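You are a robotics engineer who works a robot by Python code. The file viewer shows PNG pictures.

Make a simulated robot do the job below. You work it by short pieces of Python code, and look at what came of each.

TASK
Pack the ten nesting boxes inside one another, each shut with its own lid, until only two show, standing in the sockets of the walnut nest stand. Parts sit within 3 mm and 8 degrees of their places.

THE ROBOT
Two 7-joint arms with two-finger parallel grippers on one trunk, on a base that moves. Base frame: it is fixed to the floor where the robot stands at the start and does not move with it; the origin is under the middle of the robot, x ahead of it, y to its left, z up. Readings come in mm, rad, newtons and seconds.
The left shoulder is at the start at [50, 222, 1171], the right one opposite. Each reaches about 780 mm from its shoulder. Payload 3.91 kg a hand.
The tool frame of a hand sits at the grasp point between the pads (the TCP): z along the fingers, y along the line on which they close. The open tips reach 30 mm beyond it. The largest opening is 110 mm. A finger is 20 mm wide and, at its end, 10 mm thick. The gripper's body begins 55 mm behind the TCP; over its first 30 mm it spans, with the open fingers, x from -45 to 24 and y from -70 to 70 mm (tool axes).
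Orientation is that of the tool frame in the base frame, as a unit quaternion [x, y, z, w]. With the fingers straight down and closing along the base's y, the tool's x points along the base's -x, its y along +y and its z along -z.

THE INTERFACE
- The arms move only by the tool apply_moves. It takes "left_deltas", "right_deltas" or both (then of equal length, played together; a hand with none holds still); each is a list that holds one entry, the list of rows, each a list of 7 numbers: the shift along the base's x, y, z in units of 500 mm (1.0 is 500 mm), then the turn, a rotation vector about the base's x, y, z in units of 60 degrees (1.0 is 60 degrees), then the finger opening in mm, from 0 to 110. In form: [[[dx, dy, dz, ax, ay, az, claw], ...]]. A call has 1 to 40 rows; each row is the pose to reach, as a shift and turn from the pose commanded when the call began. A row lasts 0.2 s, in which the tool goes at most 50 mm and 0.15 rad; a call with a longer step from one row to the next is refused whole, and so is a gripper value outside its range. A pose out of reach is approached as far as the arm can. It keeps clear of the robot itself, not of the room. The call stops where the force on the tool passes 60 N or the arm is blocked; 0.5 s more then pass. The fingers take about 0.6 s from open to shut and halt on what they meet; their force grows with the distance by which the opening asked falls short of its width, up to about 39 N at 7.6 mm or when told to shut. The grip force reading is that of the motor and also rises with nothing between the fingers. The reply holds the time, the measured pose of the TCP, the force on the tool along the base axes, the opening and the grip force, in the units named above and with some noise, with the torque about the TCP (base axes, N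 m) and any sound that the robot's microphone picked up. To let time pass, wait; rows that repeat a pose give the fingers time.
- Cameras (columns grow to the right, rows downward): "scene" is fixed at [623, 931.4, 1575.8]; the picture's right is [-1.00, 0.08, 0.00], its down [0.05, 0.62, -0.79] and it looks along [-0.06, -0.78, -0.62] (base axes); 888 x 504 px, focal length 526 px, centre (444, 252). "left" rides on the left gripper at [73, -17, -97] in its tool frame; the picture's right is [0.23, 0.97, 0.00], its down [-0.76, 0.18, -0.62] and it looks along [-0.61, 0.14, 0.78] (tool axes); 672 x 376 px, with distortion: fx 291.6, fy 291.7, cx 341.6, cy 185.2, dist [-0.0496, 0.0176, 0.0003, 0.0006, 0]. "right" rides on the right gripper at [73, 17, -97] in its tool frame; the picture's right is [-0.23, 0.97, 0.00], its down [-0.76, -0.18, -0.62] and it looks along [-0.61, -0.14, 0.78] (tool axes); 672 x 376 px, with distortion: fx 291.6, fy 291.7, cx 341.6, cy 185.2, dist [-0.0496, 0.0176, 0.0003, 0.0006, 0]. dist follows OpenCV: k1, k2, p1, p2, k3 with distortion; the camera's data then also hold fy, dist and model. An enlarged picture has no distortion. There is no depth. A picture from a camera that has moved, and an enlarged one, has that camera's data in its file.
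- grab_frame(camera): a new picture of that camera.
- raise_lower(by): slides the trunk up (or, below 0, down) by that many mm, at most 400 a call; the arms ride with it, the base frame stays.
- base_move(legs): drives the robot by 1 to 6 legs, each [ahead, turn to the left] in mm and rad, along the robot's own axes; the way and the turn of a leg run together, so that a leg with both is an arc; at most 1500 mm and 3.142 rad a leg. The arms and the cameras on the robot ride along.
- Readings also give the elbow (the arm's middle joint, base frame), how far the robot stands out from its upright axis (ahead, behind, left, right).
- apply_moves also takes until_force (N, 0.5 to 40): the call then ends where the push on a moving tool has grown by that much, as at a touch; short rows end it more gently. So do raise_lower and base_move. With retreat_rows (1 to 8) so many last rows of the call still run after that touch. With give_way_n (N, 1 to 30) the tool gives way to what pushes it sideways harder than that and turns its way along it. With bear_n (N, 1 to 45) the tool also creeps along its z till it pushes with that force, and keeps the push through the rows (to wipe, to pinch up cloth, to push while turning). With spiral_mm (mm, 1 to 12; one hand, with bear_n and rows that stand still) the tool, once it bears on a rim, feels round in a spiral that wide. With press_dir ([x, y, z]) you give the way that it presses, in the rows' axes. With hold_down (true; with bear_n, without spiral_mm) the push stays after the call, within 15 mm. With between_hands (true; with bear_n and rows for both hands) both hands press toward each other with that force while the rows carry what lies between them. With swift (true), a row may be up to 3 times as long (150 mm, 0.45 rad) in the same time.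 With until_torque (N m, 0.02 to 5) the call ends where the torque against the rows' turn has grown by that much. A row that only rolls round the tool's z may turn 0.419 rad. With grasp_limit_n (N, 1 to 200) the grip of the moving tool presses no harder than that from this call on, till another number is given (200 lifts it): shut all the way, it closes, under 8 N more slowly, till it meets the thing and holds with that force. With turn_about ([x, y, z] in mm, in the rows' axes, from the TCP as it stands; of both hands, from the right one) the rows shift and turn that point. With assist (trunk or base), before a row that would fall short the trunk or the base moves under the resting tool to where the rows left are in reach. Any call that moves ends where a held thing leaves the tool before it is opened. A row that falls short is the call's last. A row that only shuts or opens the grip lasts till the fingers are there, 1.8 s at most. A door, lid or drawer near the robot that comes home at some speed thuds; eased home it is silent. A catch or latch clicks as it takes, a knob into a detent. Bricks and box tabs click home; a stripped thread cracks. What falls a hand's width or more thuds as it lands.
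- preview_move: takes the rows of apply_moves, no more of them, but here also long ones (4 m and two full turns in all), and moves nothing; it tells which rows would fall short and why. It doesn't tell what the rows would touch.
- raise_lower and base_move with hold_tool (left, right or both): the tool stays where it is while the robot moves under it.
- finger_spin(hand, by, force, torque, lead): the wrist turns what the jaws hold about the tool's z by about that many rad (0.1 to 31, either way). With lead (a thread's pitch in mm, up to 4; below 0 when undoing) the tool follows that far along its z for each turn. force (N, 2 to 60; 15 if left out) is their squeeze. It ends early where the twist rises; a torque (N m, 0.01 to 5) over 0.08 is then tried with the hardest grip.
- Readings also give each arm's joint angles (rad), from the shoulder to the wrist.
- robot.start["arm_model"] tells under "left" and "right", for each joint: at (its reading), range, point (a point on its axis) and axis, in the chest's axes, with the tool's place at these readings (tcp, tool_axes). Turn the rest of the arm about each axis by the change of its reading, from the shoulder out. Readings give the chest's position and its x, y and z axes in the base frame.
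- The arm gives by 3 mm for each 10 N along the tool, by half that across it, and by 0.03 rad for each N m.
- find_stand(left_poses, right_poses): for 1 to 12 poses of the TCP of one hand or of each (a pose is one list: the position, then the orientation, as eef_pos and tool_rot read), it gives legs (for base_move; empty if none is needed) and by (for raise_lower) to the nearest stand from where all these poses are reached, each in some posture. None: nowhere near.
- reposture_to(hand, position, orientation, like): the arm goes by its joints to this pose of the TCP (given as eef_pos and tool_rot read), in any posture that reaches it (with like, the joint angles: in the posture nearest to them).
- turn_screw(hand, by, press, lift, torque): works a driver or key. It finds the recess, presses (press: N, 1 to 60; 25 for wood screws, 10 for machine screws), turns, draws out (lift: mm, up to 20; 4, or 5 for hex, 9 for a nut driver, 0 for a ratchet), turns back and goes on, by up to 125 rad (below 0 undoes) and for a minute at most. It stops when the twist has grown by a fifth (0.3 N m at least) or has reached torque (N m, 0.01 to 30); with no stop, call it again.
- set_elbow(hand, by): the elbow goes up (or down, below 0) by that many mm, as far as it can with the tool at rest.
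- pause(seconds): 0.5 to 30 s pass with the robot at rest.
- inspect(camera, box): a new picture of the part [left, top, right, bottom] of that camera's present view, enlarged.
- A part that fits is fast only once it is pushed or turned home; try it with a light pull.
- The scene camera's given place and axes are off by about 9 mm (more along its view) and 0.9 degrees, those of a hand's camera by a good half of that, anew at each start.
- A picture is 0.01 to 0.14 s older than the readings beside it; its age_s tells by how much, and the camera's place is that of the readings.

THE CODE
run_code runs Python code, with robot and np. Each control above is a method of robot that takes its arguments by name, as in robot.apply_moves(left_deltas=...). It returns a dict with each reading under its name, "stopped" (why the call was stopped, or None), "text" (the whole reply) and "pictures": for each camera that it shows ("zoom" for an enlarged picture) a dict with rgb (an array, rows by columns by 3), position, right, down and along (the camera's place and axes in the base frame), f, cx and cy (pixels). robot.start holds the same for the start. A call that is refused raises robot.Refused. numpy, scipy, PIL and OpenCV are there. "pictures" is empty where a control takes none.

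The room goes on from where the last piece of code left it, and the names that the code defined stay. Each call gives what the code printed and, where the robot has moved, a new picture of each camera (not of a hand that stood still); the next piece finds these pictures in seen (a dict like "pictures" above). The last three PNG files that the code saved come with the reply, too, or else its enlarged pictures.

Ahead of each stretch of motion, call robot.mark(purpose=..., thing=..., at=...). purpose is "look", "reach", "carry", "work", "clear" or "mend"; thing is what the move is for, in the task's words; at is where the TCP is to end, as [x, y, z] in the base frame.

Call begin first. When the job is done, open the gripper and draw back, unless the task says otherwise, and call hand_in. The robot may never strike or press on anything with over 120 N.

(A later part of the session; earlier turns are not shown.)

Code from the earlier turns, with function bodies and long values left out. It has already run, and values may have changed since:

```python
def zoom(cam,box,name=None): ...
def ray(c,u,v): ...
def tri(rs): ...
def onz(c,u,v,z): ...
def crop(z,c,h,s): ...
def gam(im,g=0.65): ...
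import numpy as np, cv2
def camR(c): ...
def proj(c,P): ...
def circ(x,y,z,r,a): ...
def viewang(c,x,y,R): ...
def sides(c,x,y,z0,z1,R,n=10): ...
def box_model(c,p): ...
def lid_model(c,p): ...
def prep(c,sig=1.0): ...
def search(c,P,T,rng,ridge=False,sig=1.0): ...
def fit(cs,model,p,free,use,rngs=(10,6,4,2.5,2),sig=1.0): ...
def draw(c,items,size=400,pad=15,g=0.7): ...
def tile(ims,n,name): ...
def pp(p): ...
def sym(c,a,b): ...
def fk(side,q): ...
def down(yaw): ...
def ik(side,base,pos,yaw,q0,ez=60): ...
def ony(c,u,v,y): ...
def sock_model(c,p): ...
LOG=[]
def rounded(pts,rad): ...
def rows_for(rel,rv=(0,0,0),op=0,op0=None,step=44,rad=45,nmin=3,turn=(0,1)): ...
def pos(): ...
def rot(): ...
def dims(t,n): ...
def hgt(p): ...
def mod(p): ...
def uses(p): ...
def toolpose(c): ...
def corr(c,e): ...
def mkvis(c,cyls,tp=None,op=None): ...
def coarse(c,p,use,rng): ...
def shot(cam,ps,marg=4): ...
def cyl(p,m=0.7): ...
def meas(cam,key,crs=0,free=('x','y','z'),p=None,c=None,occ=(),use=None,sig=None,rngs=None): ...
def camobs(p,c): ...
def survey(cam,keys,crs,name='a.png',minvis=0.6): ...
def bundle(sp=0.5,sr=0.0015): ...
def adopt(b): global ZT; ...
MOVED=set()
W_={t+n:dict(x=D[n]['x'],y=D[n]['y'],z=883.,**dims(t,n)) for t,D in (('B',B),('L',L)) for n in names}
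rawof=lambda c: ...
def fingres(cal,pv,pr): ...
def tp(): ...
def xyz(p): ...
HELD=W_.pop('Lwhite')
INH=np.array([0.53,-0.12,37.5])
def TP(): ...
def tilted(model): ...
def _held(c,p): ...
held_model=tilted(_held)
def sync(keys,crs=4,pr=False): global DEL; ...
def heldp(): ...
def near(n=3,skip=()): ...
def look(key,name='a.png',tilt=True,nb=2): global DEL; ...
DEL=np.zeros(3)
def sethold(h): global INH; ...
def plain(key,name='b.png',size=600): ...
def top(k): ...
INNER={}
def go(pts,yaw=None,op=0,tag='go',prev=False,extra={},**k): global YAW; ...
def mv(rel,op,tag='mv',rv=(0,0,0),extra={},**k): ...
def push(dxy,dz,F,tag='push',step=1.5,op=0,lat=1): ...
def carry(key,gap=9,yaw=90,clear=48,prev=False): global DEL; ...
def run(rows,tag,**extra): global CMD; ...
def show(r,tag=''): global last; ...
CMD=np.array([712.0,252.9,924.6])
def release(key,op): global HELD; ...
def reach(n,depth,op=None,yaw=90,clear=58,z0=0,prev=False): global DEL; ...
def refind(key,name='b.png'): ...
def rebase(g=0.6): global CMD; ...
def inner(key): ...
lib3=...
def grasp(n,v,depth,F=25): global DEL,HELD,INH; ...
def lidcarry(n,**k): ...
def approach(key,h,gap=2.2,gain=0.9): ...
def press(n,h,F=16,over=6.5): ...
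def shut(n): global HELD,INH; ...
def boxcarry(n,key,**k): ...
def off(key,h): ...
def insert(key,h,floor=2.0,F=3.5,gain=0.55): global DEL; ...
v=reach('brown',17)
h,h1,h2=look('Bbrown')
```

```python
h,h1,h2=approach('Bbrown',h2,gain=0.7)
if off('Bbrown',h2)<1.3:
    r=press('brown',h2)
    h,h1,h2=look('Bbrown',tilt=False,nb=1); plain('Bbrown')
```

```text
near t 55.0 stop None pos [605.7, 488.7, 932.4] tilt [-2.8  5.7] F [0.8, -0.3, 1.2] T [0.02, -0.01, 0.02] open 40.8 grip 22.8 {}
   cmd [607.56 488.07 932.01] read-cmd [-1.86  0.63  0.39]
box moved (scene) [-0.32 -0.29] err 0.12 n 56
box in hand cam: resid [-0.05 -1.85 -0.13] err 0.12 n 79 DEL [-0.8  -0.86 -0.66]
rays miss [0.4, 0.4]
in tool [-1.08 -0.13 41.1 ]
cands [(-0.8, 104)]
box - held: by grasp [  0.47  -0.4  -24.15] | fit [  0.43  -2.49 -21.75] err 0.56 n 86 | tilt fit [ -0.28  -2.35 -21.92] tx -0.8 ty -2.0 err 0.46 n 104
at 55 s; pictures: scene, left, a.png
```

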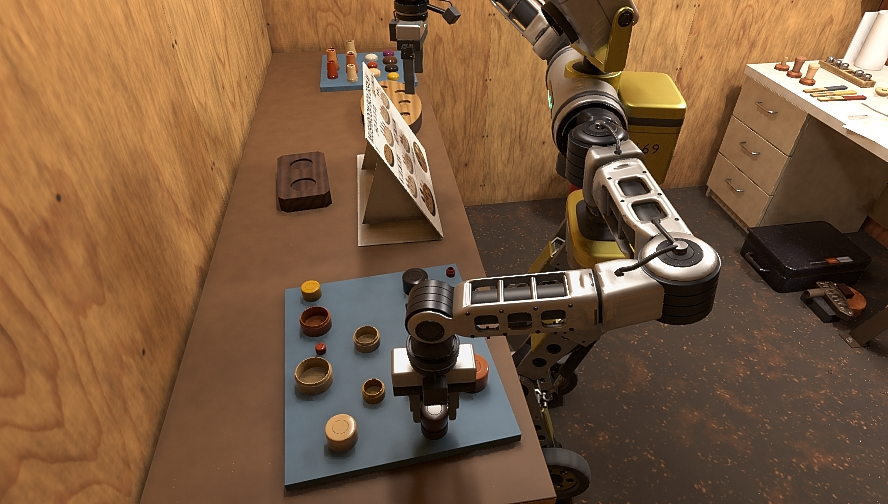

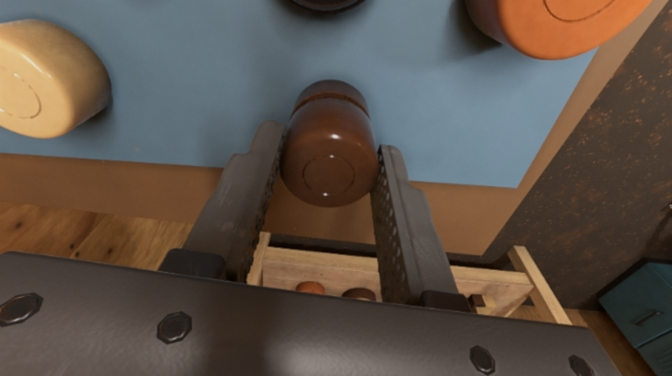

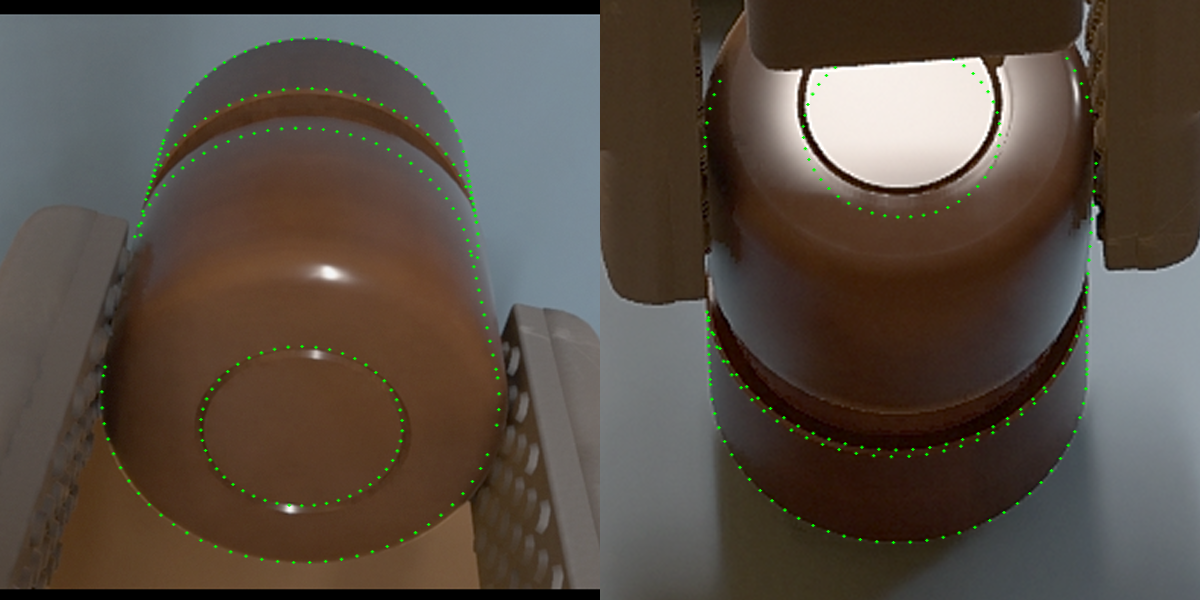

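```python
lib3=lib3.replace("    print('in tool',","    h1=max([h1,fit(cs,held_model,h,['x','y','z'],use,(5,4,3,2,2),1.1)],key=lambda g:g['n'])\n    print('in tool',"); exec(lib3)
h,h1,h2=look('Bbrown',tilt=False,nb=1)
if off('Bbrown',h2)<1.3:
    r=press('brown',h2)
    h,h1,h2=look('Bbrown',tilt=False,nb=1); plain('Bbrown')
```

```text
box moved (scene) [ 0.   -0.01] err 0.13 n 65
box in hand cam: resid [-0.    0.   -0.03] err 0.13 n 79 DEL [-0.8  -0.85 -0.69]
rays miss [0.4, 0.4]
in tool [ 1.58 -0.2  38.28]
cands [(-4.2, 191)]
box - held: by grasp [  0.47  -0.41 -24.12] | fit [  0.35   0.16 -24.52] err 0.57 n 122 | tilt fit [  0.22   0.81 -24.64] tx -4.2 ty -0.9 err 0.26 n 191
press t 56.9 stop None pos [608.3, 488.8, 923.5] tilt [2.8 2.8] F [-1.0, -2.1, 11.9] T [-0.02, 0.04, 0.01] open 40.7 grip 23.2 {'heard': 'snap'}
   cmd [607.71 488.64 917.94] read-cmd [0.59 0.16 5.56]
box moved (scene) [ 0.67 -0.03] err 0.15 n 51
box in hand cam: resid [ 1.22  1.27 -1.55] err 0.09 n 38 DEL [ 0.42  0.42 -2.24]
rays miss [0.0, 0.0]
in tool [ 1.23 -0.01 37.33]
cands [(-0.1, 161)]
box - held: by grasp [ -0.32   0.56 -16.39] | fit [  0.01  -0.44 -17.23] err 0.49 n 162 | tilt fit [ -0.03  -0.39 -17.29] tx -0.1 ty -0.1 err 0.48 n 161
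at 57 s; pictures: scene, left, a.png, b.png
```

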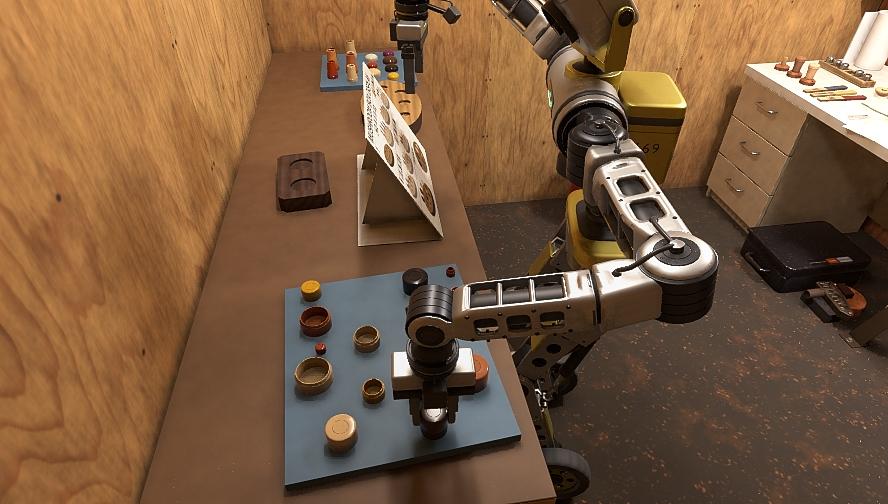

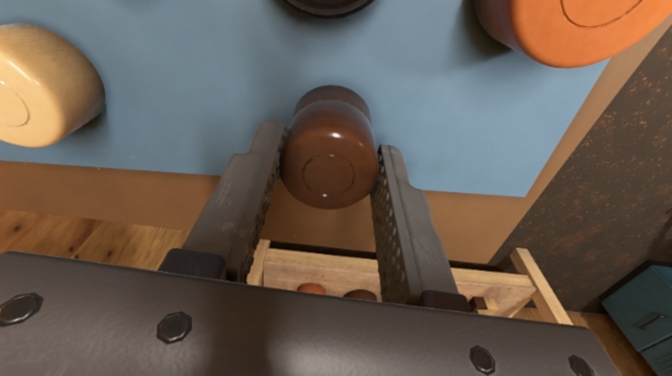

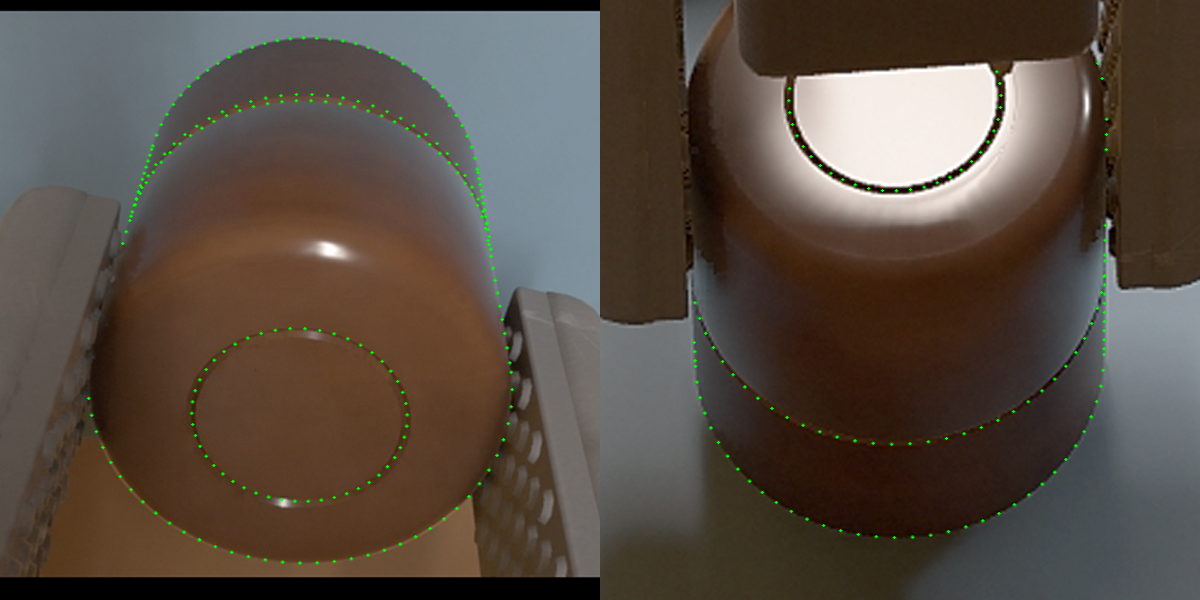

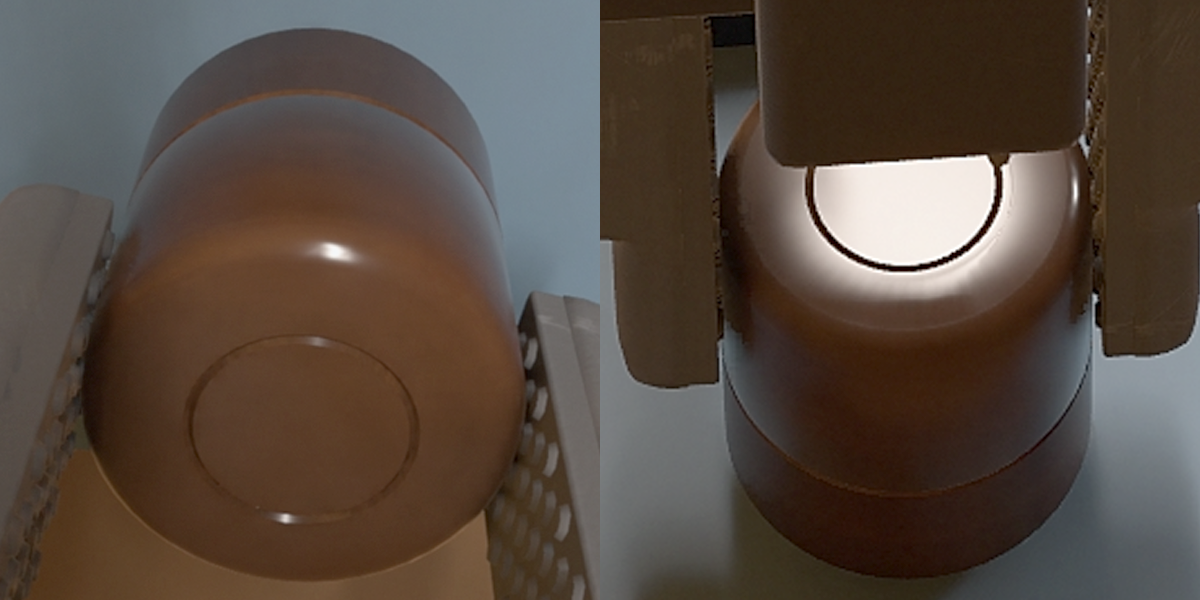

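```python
sethold(h1); shut('brown')
boxcarry('brown','Bblack',gap=7,clear=30)
h,h1,h2=look('Bblack'); print('true-cmd',TP()[0]-CMD)
print(pp(fit(CS,held_model,h2,['x','y','z','tx','ty','H','R'],['top','bot','side','ring'],(4,3,2,2),1.1))); print(pp(h2))
```

```text
carry t 58.6 stop None pos [627.5, 413.5, 956.7] tilt [-1.4  1.4] F [0.7, -0.2, 0.0] T [-0.01, -0.02, 0.0] open 40.7 grip 22.5 {}
   cmd [625.8  413.13 956.99] read-cmd [ 1.7   0.37 -0.29]
box moved (scene) [-0.   -0.29] err 0.20 n 105
box in hand cam: resid [-0.24 -0.26 -0.19] err 0.12 n 116 DEL [-0.57  0.59 -0.46]
rays miss [0.1, 0.1]
in tool [ 1.36 -0.09 54.71]
cands [(-0.9, 230), (-0.9, 230), (-0.9, 230)]
box - held: by grasp [ -1.72   0.01 -32.38] | fit [ -1.79   0.13 -32.42] err 0.59 n 192 | tilt fit [ -1.65   0.6  -32.43] tx -0.9 ty 0.2 err 0.28 n 230
true-cmd [ 1.75 -0.41 -0.69]
x=627.45 y=411.02 z=901.43 R=20.69 H=44.93 rc=3.00 Rr=10.37 tx=-0.87 ty=0.22 err=0.21 n=229.00
x=627.46 y=411.00 z=901.59 R=20.70 H=44.70 rc=3.00 Rr=10.37 tx=-0.87 ty=0.21 err=0.28 n=230.00
at 59 s; pictures: scene, left, a.png
```

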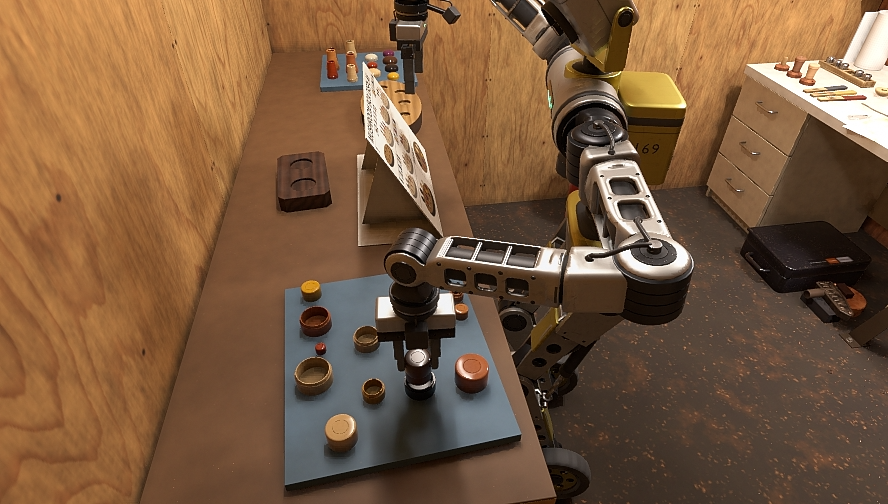

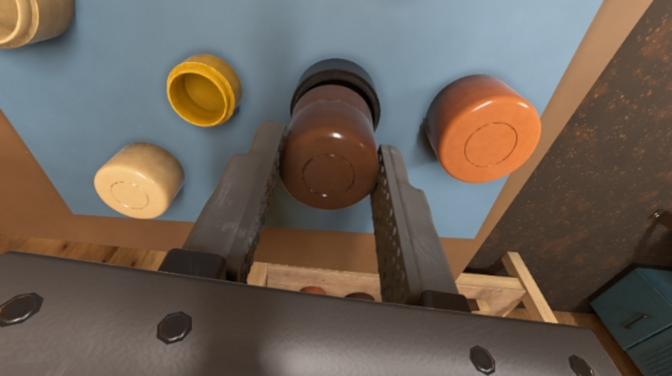

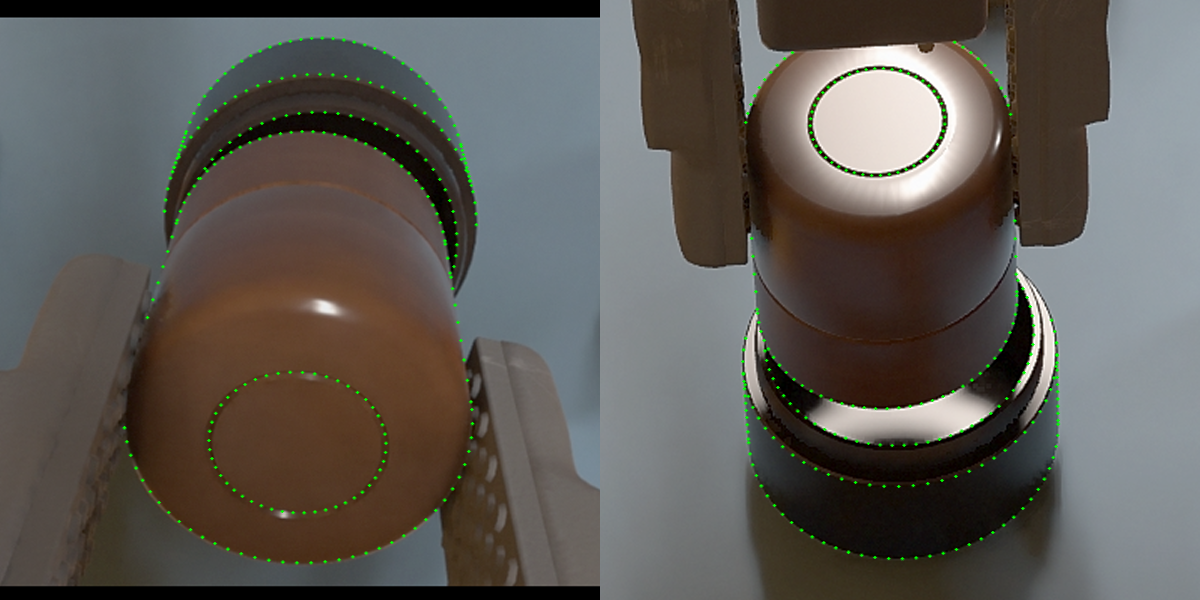

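```python
def approach(key,h,gap=2.2,gain=0.7):
    sethold(h); q=W_[key]; d=xyz(q)-xyz(h); d[2]+=hgt(q)+gap; d[:2]*=gain if np.hypot(*d[:2])<2.5 else 0.9
    assert np.hypot(*d[:2])<6 and -50<d[2]<0.5,d
    if d[2]<-9: mv([[d[0],d[1],-4],d],0,'near',rad=3,step=5.5,nmin=3)
    else: mv(d,0,'near',nmin=2)
    return look(key,tilt=True,nb=1)
rebase(0.4)
h,h1,h2=approach('Bblack',h2)
if off('Bblack',h2)<1.6:
    e=insert('Bblack',h2); plain('Bblack')
```

```text
near t 59.2 stop None pos [623.8, 414.8, 950.4] tilt [-1.4  4.2] F [-0.2, -0.6, -0.2] T [0.03, 0.05, -0.01] open 40.7 grip 22.7 {}
   cmd [625.34 413.39 951.05] read-cmd [-1.54  1.41 -0.65]
box moved (scene) [-0.02 -0.01] err 0.18 n 85
box in hand cam: resid [-0.3  -0.44  0.15] err 0.19 n 115 DEL [-1.05  0.44 -1.7 ]
rays miss [0.0, 0.0]
in tool [ 1.42 -0.12 54.69]
cands [(-0.8, 224), (-0.8, 224), (-0.8, 224)]
box - held: by grasp [  1.99  -0.98 -26.43] | fit [  1.81  -1.39 -26.44] err 0.49 n 193 | tilt fit [  1.92  -1.01 -26.48] tx -0.8 ty 0.2 err 0.28 n 224
at 59 s; pictures: scene, left, a.png
```

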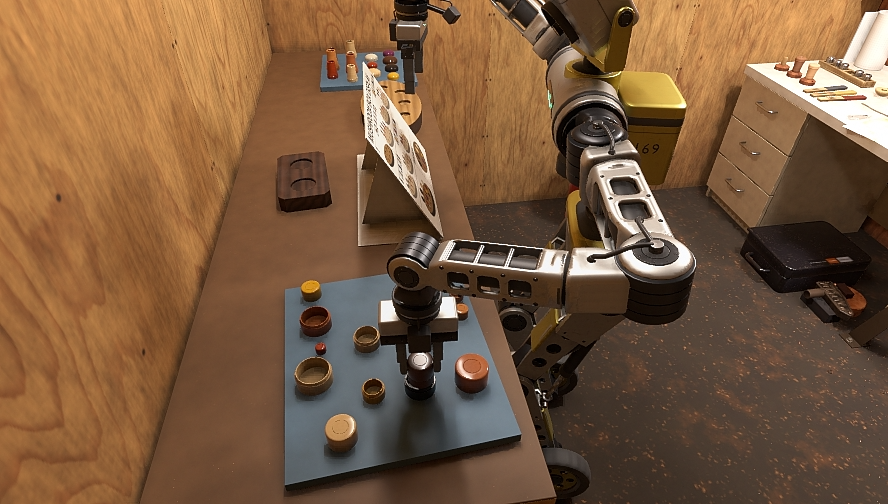

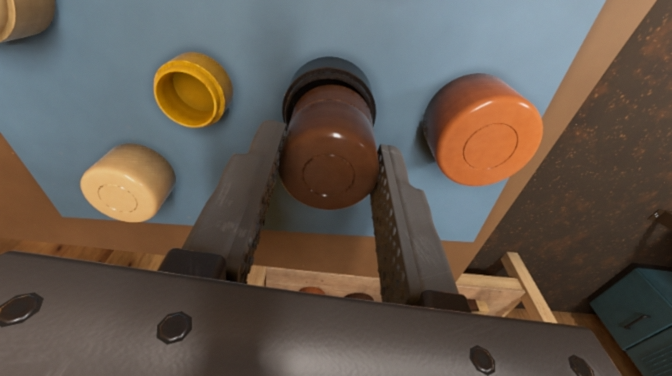

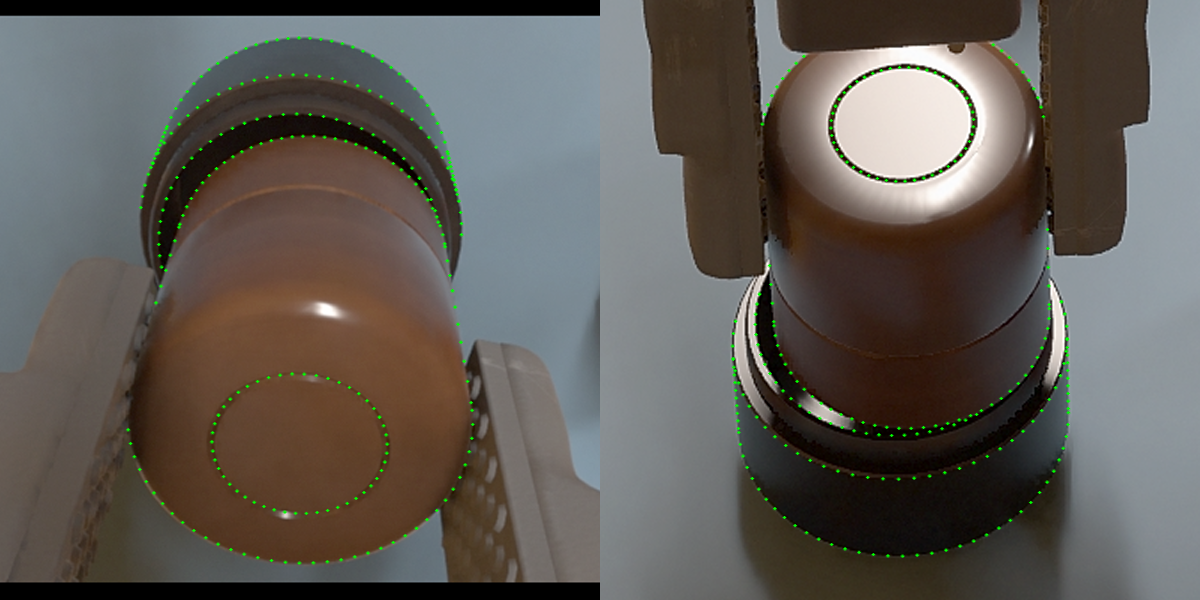

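```python
def push(dxy,dz,F,tag='push',step=1.5,op=0):
    z1=-0.8 if np.hypot(*dxy)>0.6 else 0
    n=int(np.ceil(abs(dz-z1)/step)); zs=([z1] if z1 else [])+[z1+(dz-z1)*j/n for j in range(1,n+1)]
    return run([[dxy[0]/500,dxy[1]/500,z/500,0,0,0,op] for z in zs],tag,until_force=F)
e=insert('Bblack',h2,gain=0.6); plain('Bblack')
for tag,r in LOG[-9:]:
    A=np.array(r['chest axes']); print(tag,r['time_s'],r['left_joint angles'],r['chest position'],r['chest axes'],np.array(r['left_eef_pos'])-(A.T@fk('left',r['left_joint angles'])[0]+r['chest position']))
```

```text
insert t 62.0 stop stopped in row 10 (left hand): the force on the tool changed by as much as  pos [625.4, 413.4, 927.4] tilt [-0.   2.8] F [0.7, 0.0, 0.9] T [0.0, -0.02, 0.03] open 40.7 grip 22.9 {}
   cmd [626.49 412.78 927.4 ] read-cmd [-1.09  0.62  0.  ]
needed 24.5 went 23.0; bottom over base 3.8
open 47.2 [1.494, 1.817, -1.695, 1.785, -1.597, 1.374, -1.419] [237.8, -0.5, 1170.5] [[0.9842, -0.1773, 0.0], [0.1773, 0.9842, 0.0], [0.0, 0.0, 1.0]] [1.38 0.39 0.44]
reach 50.0 [1.421, 0.995, -1.614, 1.792, -1.689, 1.426, -0.583] [238.7, -0.6, 1171.9] [[0.9842, -0.1773, -0.0001], [0.1773, 0.9842, 0.0001], [0.0001, -0.0001, 1.0]] [ 1.01  2.35 -0.33]
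grip 51.0 [1.415, 0.998, -1.616, 1.791, -1.693, 1.421, -0.586] [238.6, -0.5, 1171.9] [[0.9842, -0.1773, 0.0], [0.1773, 0.9842, 0.0], [0.0, 0.0, 1.0]] [-0.34  0.4   0.68]
carry 53.7 [1.527, 1.836, -1.62, 1.798, -1.581, 1.482, -1.426] [237.9, 0.4, 1170.7] [[0.9842, -0.1773, -0.0001], [0.1773, 0.9842, -0.0001], [0.0001, 0.0001, 1.0]] [ 0.82 -0.21  0.75]
near 55.0 [1.491, 1.826, -1.672, 1.787, -1.592, 1.395, -1.426] [237.7, 0.1, 1170.6] [[0.9842, -0.1772, 0.0001], [0.1772, 0.9842, 0.0003], [-0.0002, -0.0003, 1.0]] [-0.39 -0.4   0.69]
press 56.9 [1.473, 1.817, -1.689, 1.777, -1.593, 1.356, -1.428] [236.2, -1.0, 1171.6] [[0.9841, -0.1774, 0.0006], [0.1774, 0.9841, 0.0013], [-0.0008, -0.0012, 1.0]] [ 2.    0.4  -0.44]
carry 58.6 [1.452, 1.717, -1.548, 1.943, -1.59, 1.477, -1.164] [238.4, 0.5, 1172.4] [[0.9842, -0.1773, 0.0], [0.1773, 0.9842, 0.0], [0.0, 0.0, 1.0]] [-0.43  0.87 -1.4 ]
near 59.2 [1.44, 1.728, -1.559, 1.948, -1.597, 1.456, -1.166] [238.4, 0.5, 1172.4] [[0.9842, -0.1773, 0.0001], [0.1773, 0.9842, 0.0], [-0.0001, 0.0, 1.0]] [-0.68 -0.17 -1.77]
insert 62.0 [1.396, 1.71, -1.597, 1.937, -1.623, 1.377, -1.157] [238.3, 0.4, 1172.3] [[0.9842, -0.1773, 0.0001], [0.1773, 0.9842, 0.0001], [-0.0001, -0.0001, 1.0]] [-0.28  0.19 -1.52]
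at 62 s; pictures: scene, left, b.png
```

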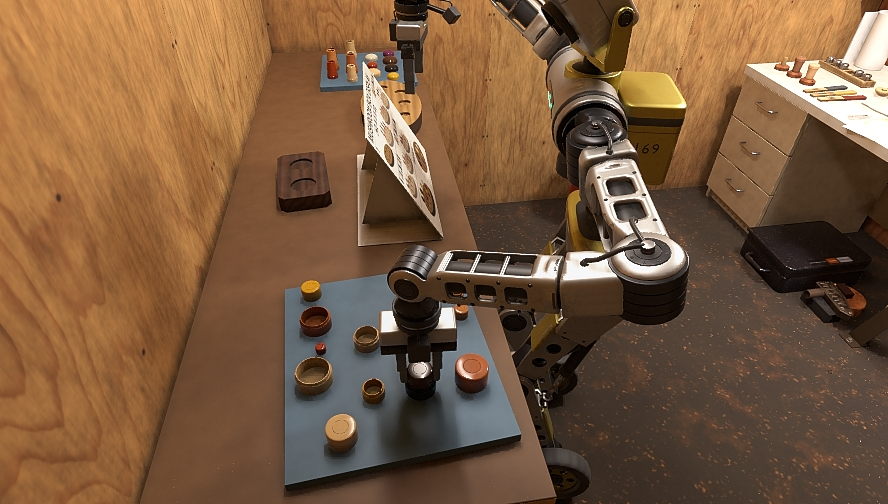

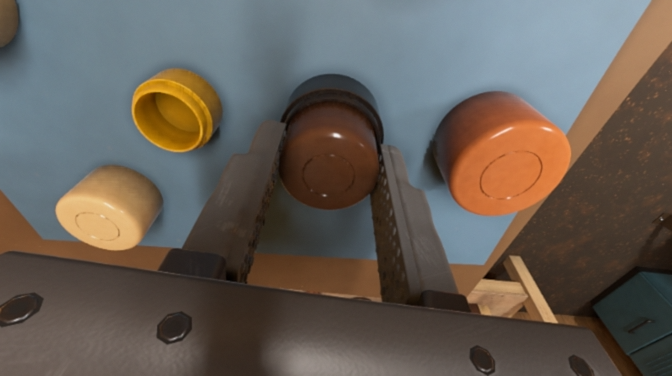

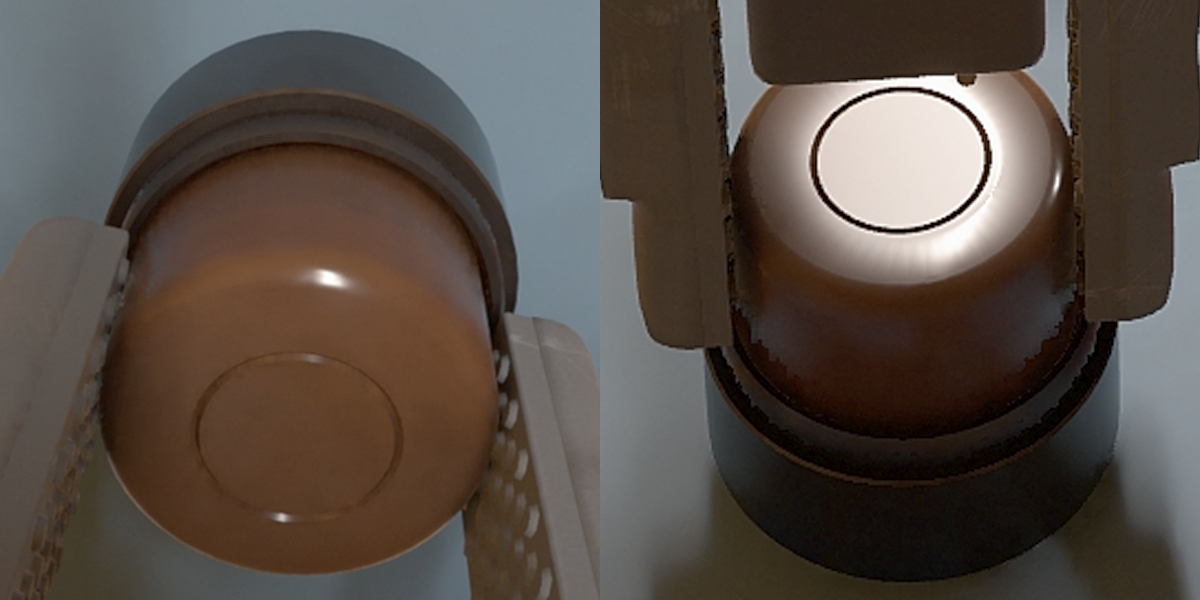

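```python
def grasp(n,v,depth,F=25,tol=2.0):
    global HELD,INH,DEL
    k='L'+n; q=W_[k]; v=v+[0.6,0,-1.2]; d=TP()[1]@(v-[0,0,30+q['H']-depth]); rows=[]
    if np.abs(d).max()>tol: d=d*0.8; rows=[list(d/500)+[0,0,0,2*q['R']+7]]
    else: d=d*0
    r=run(rows+[list(d/500)+[0,0,0,0]],'grip',grasp_limit_n=F); MOVED.add(k)
    assert abs(r['left_opening']-2*q['R']+1)<2
    zt=v[2]+d[2]; t,Rm=TP(); DEL=DEL+[0,0,q['z']+zt-t[2]]
    m=meas('left',k,3,free=('x','y')); HELD=W_.pop(k); sethold(m[0]); print('INH',INH,'err %.2f n %d'%(m[0]['err'],m[0]['n']))
def refind(key,name='b.png'):
    q=W_[key]; occ=inner(key)
    m=meas('scene',key,3,occ=occ,free=('x','y'))
    if m is None: print('hidden'); return
    print('refind',key,(xyz(m[0])-xyz(q))[:2],'err %.2f n %d'%(m[0]['err'],m[0]['n']))
    if m[0]['n']>45: q.update(x=m[0]['x'],y=m[0]['y'])
    items=[(box_model,m[0],m[2])]; c=m[1]
    if occ:
        p=dict(occ[0],R=q['R']-4.6,rc=3,Rr=(q['R']-4.6)*.502); mi=meas('scene',key,1.5,p=p,free=('x','y'),use=['top','ring'])
        if mi: print('inner off',(xyz(mi[0])-xyz(q))[:2],'n',mi[0]['n']); c=mi[1]; items=[(lid_model,mi[0],mi[2]),(box_model,m[0],['bot','side','sh'])]
    tile([draw(c,items,500,30)],1,name)
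def fetch(n,depth,**k):
    key='B'+n; release(key,2*HELD['R']+9)
    v=reach(n,depth,z0=INNER[key]+4,**k); refind(key); rebase(0.3)
    grasp(n,v,depth); lidcarry(n,gap=5)
    out=look(key); print('true-cmd',TP()[0]-CMD); return out
HELD['H']=44.9
h,h1,h2=fetch('black',20)
```

```text
open t 62.6 stop None pos [625.4, 413.3, 927.4] tilt [-0.   2.8] F [0.3, 0.7, -1.0] T [-0.02, 0.03, 0.01] open 50.5 grip 0.1 {}
   cmd [626.49 412.78 927.4 ] read-cmd [-1.09  0.52  0.  ]
reach t 65.2 stop None pos [624.3, 173.7, 913.4] tilt [-1.4  4.2] F [0.0, 0.1, -0.1] T [0.0, -0.02, -0.03] open 62.9 grip 0.1 {}
   cmd [625.41 172.64 912.87] read-cmd [-1.11  1.06  0.53]
lid in tool [ 1.4  -1.12 44.19] depth 18.5 err 0.19 n 98
true-cmd [-1.04  1.21  0.49]
refind Bblack [-0.95  0.06] err 0.20 n 94
inner off [ 0.11 -1.79] n 76
grip t 66.1 stop None pos [624.1, 174.6, 914.3] tilt [-1.4  4.2] F [-0.3, -0.3, -0.2] T [0.02, 0.0, 0.03] open 50.1 grip 21.8 {}
   cmd [625.1  173.   913.01] read-cmd [-1.    1.6   1.29]
INH [ 1.98 -0.31 42.98] err 0.38 n 64
carry t 68.7 stop None pos [626.2, 413.4, 965.0] tilt [-1.4  4.2] F [-0.8, 0.3, 0.5] T [0.04, 0.0, 0.02] open 50.1 grip 21.8 {}
   cmd [624.53 413.63 965.54] read-cmd [ 1.67 -0.23 -0.54]
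box moved (scene) [ 0.05 -0.  ] err 0.20 n 99
box in hand cam: resid [-0.22 -0.31  0.2 ] err 0.17 n 109 DEL [-0.85  0.25 -0.04]
rays miss [0.1, 0.1]
in tool [ 1.24 -0.03 45.76]
cands [(0.1, 231), (0.1, 231), (0.1, 231)]
box - held: by grasp [ -1.01  -1.06 -52.04] | fit [ -0.72  -1.81 -49.26] err 0.27 n 231 | tilt fit [ -0.71  -1.85 -49.23] tx 0.1 ty 0.0 err 0.28 n 231
true-cmd [ 1.09  0.93 -1.36]
at 69 s; pictures: scene, left, b.png, a.png
```

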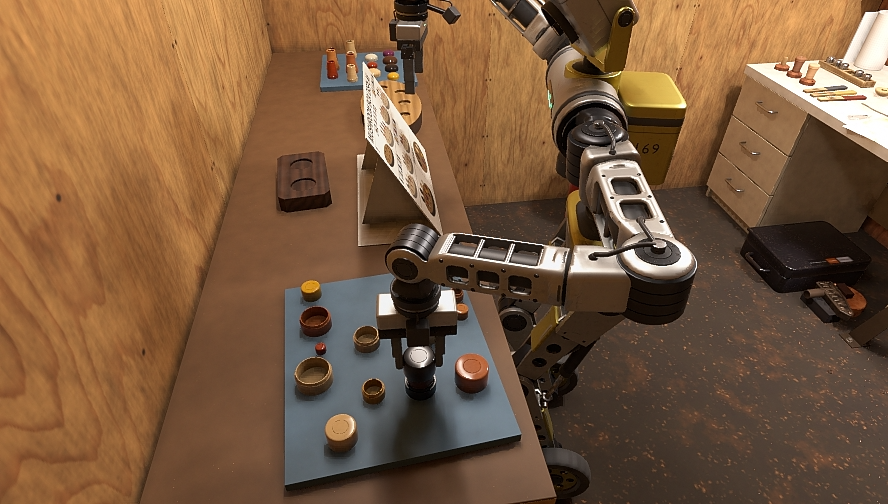

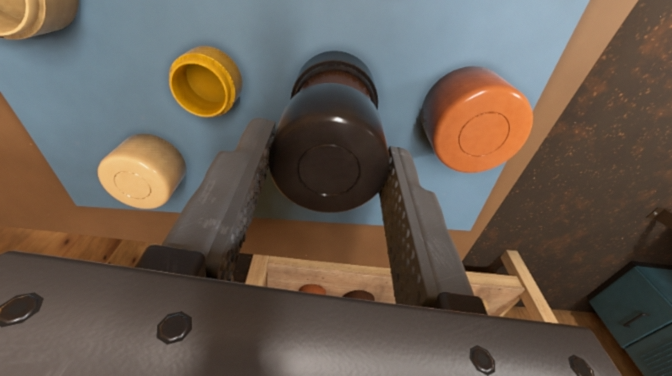

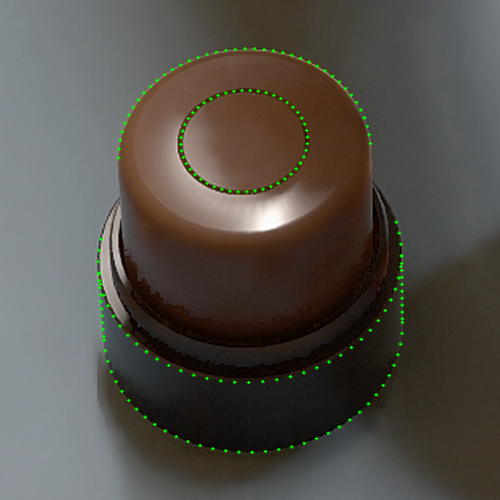

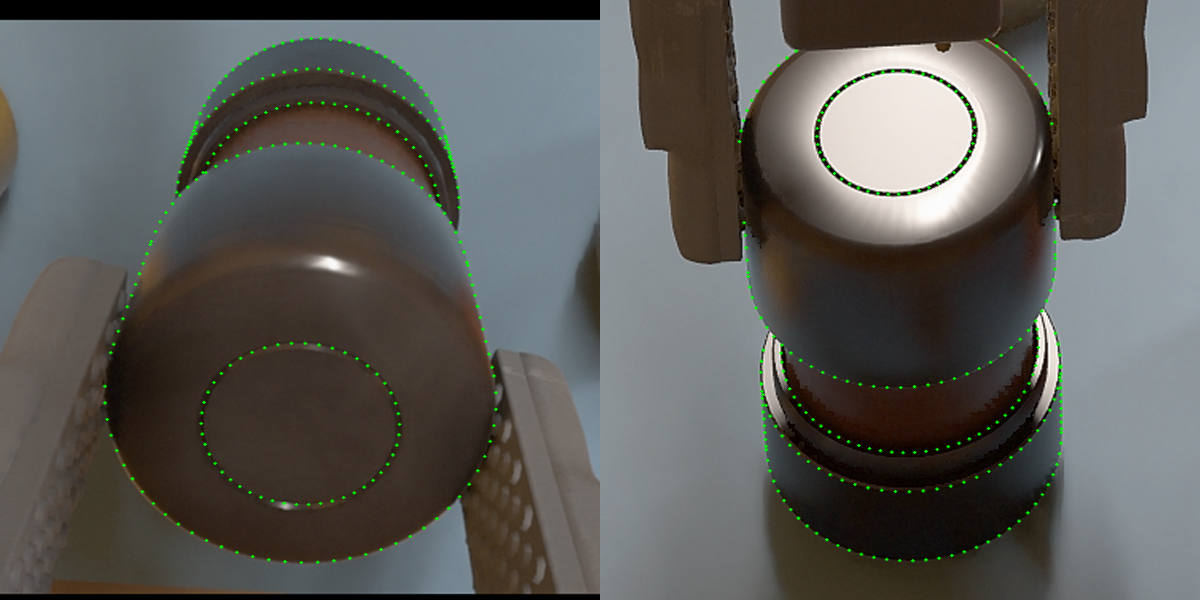

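```python
def approach(key,h,gap=2.2,gain=0.7):
    sethold(h); q=W_[key]; d=xyz(q)-xyz(h); room=-d[2]-top(key)-1; d[2]+=hgt(q)+gap; d[:2]*=gain if np.hypot(*d[:2])<2.5 else 0.9
    assert np.hypot(*d[:2])<6 and -50<d[2]<0.5,d
    if d[2]<-9:
        z1=-np.clip(room/2,0.5,3); n=int(np.ceil((z1-d[2])/5.5)); run([[d[0]/500,d[1]/500,z/500,0,0,0,0] for z in np.linspace(z1,d[2],n+1)],'near')
    else: mv(d,0,'near',nmin=2)
    return look(key,tilt=True,nb=1)
def close(n,h2,gain=0.7):
    key='B'+n; h,h1,h2=approach(key,h2,gain=gain)
    if off(key,h2)<1.5 and abs(h2['tx'])<4.5:
        r=press(n,h2); h,h1,h2=look(key,tilt=False,nb=1); plain(key)
    return h,h1,h2
h,h1,h2=close('black',h2,0.9)
```

```text
near t 70.0 stop None pos [623.1, 411.0, 943.1] tilt [-1.4  4.2] F [-0.1, 0.3, -0.3] T [-0.01, 0.0, 0.0] open 50.1 grip 22.9 {}
   cmd [623.89 411.97 943.09] read-cmd [-0.79 -0.97  0.01]
box moved (scene) [-0.5  -0.74] err 0.16 n 76
box in hand cam: resid [-0.24 -0.43  0.26] err 0.12 n 57 DEL [ 0.12 -0.37 -0.54]
rays miss [0.0, 0.0]
in tool [ 1.33 -0.08 45.48]
cands [(0.4, 217), (0.4, 217), (0.4, 217)]
box - held: by grasp [  0.81   1.01 -27.45] | fit [  0.75   1.15 -27.75] err 0.33 n 214 | tilt fit [  0.79   1.05 -27.6 ] tx 0.4 ty 0.1 err 0.38 n 217
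press t 72.1 stop None pos [624.5, 413.4, 934.8] tilt [4.2 4.3] F [0.2, 1.4, 13.0] T [0.02, -0.01, 0.03] open 50.1 grip 22.3 {'heard': 'snap'}
   cmd [624.44 412.7  928.51] read-cmd [0.06 0.7  6.29]
box moved (scene) [-1.16  0.35] err 0.13 n 40
box in hand cam: resid [-0.31 -0.21  0.59] err 0.07 n 42 DEL [-0.5   0.65 -0.38]
rays miss [0.0, 0.0]
in tool [ 1.25 -0.01 45.07]
cands [(0.7, 215)]
box - held: by grasp [  0.01   0.   -19.79] | fit [  0.04   0.03 -20.35] err 0.33 n 202 | tilt fit [  0.04  -0.16 -20.04] tx 0.7 ty 0.0 err 0.43 n 215
at 72 s; pictures: scene, left, a.png, b.png
```

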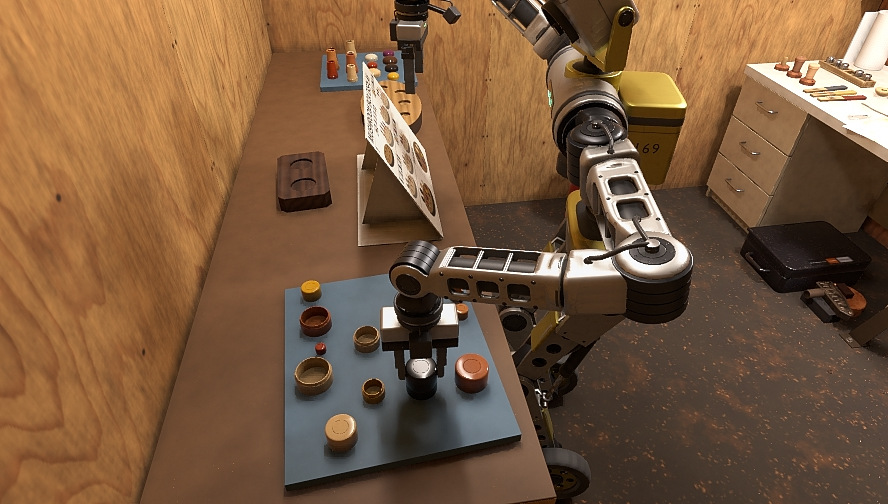

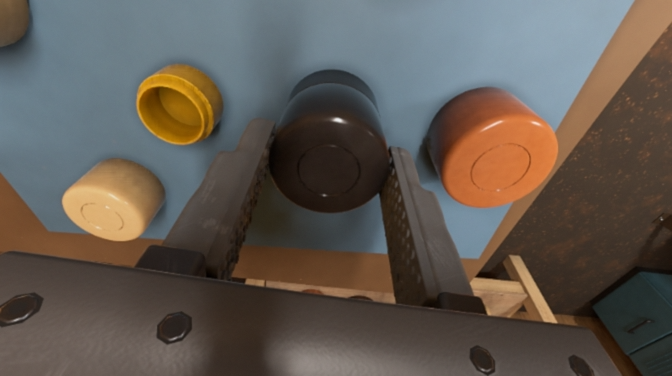

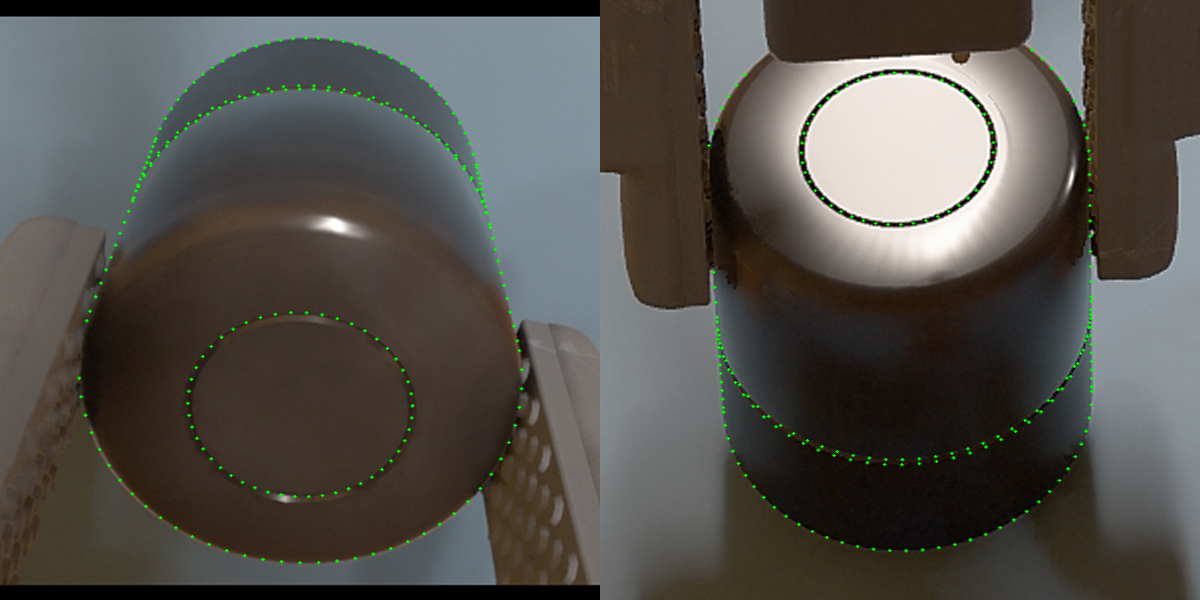

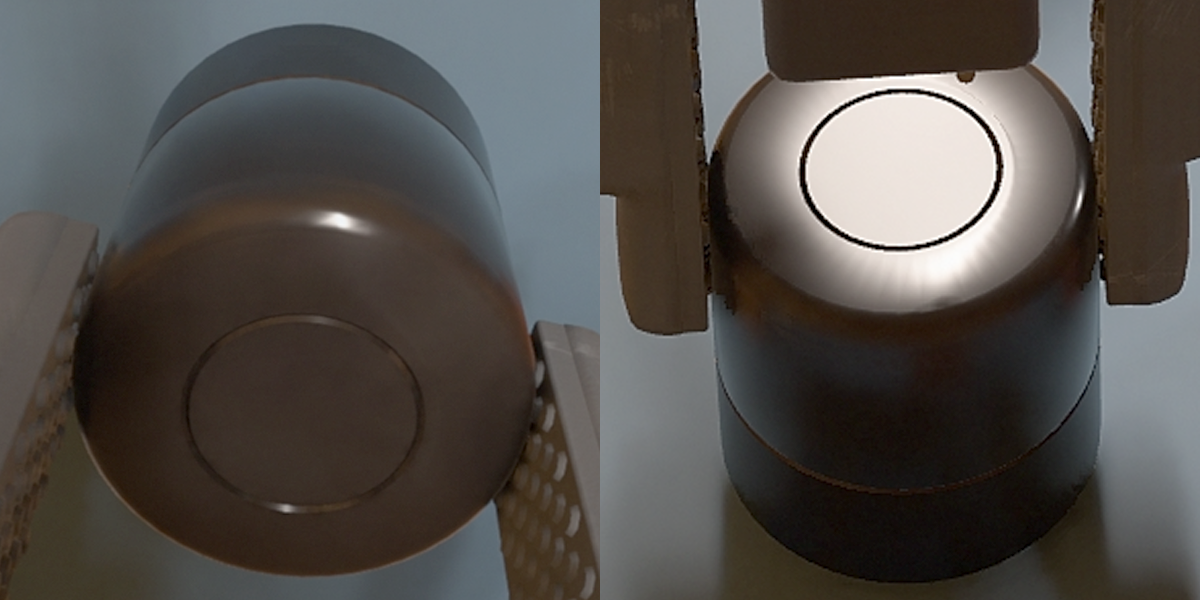

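```python
sethold(h1); shut('black')
boxcarry('black','Bmaple',gap=6,clear=32)
h,h1,h2=look('Bmaple'); print('true-cmd',TP()[0]-CMD)
print(pp(fit(CS,held_model,h2,['x','y','z','tx','ty','H','R'],['top','bot','side','ring'],(4,3,2,2),1.1))); print(pp(h2))
if h2['n']>170:
    rebase(0.3); h,h1,h2=approach('Bmaple',h2,gain=0.55)
```

```text
carry t 74.3 stop None pos [796.4, 385.6, 969.1] tilt [-1.4  4.2] F [-0.3, -0.1, -0.1] T [0.02, 0.04, 0.02] open 50.1 grip 22.6 {}
   cmd [798.73 385.99 968.64] read-cmd [-2.33 -0.39  0.46]
box moved (scene) [ 0.   -0.01] err 0.22 n 117
box in hand cam: resid [ 0.95 -0.2  -0.39] err 0.23 n 117 DEL [-0.33  0.   -1.38]
rays miss [0.0, 0.0]
in tool [ 1.72 -0.05 64.79]
cands [(0.7, 226), (0.7, 226), (0.7, 226)]
box - held: by grasp [  1.89   1.04 -33.65] | fit [  1.86   1.52 -33.81] err 0.54 n 210 | tilt fit [  1.92   1.23 -33.82] tx 0.7 ty 0.2 err 0.26 n 226
true-cmd [-1.92 -1.37 -0.87]
x=796.85 y=383.46 z=902.86 R=25.23 H=52.77 rc=3.00 Rr=12.68 tx=0.58 ty=0.16 err=0.26 n=224.00
x=796.82 y=383.51 z=902.98 R=25.30 H=52.58 rc=3.00 Rr=12.68 tx=0.66 ty=0.19 err=0.26 n=226.00
near t 75.0 stop None pos [798.3, 386.8, 963.4] tilt [-1.4  4.2] F [0.5, 0.1, 0.8] T [0.02, 0.04, -0.05] open 50.1 grip 21.7 {}
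   cmd [799.21 386.26 963.78] read-cmd [-0.91  0.54 -0.38]
box moved (scene) [-0.01 -0.01] err 0.24 n 100
box in hand cam: resid [ 0.37 -0.09 -0.41] err 0.23 n 112 DEL [-0.18  0.33 -2.11]
rays miss [0.1, 0.1]
in tool [ 1.66 -0.08 64.79]
cands [(0.7, 222), (0.7, 222), (0.7, 222)]
box - held: by grasp [  0.49   0.33 -28.42] | fit [  0.39   0.56 -28.42] err 0.53 n 201 | tilt fit [  0.45   0.29 -28.43] tx 0.7 ty 0.2 err 0.23 n 222
at 75 s; pictures: scene, left, a.png
```

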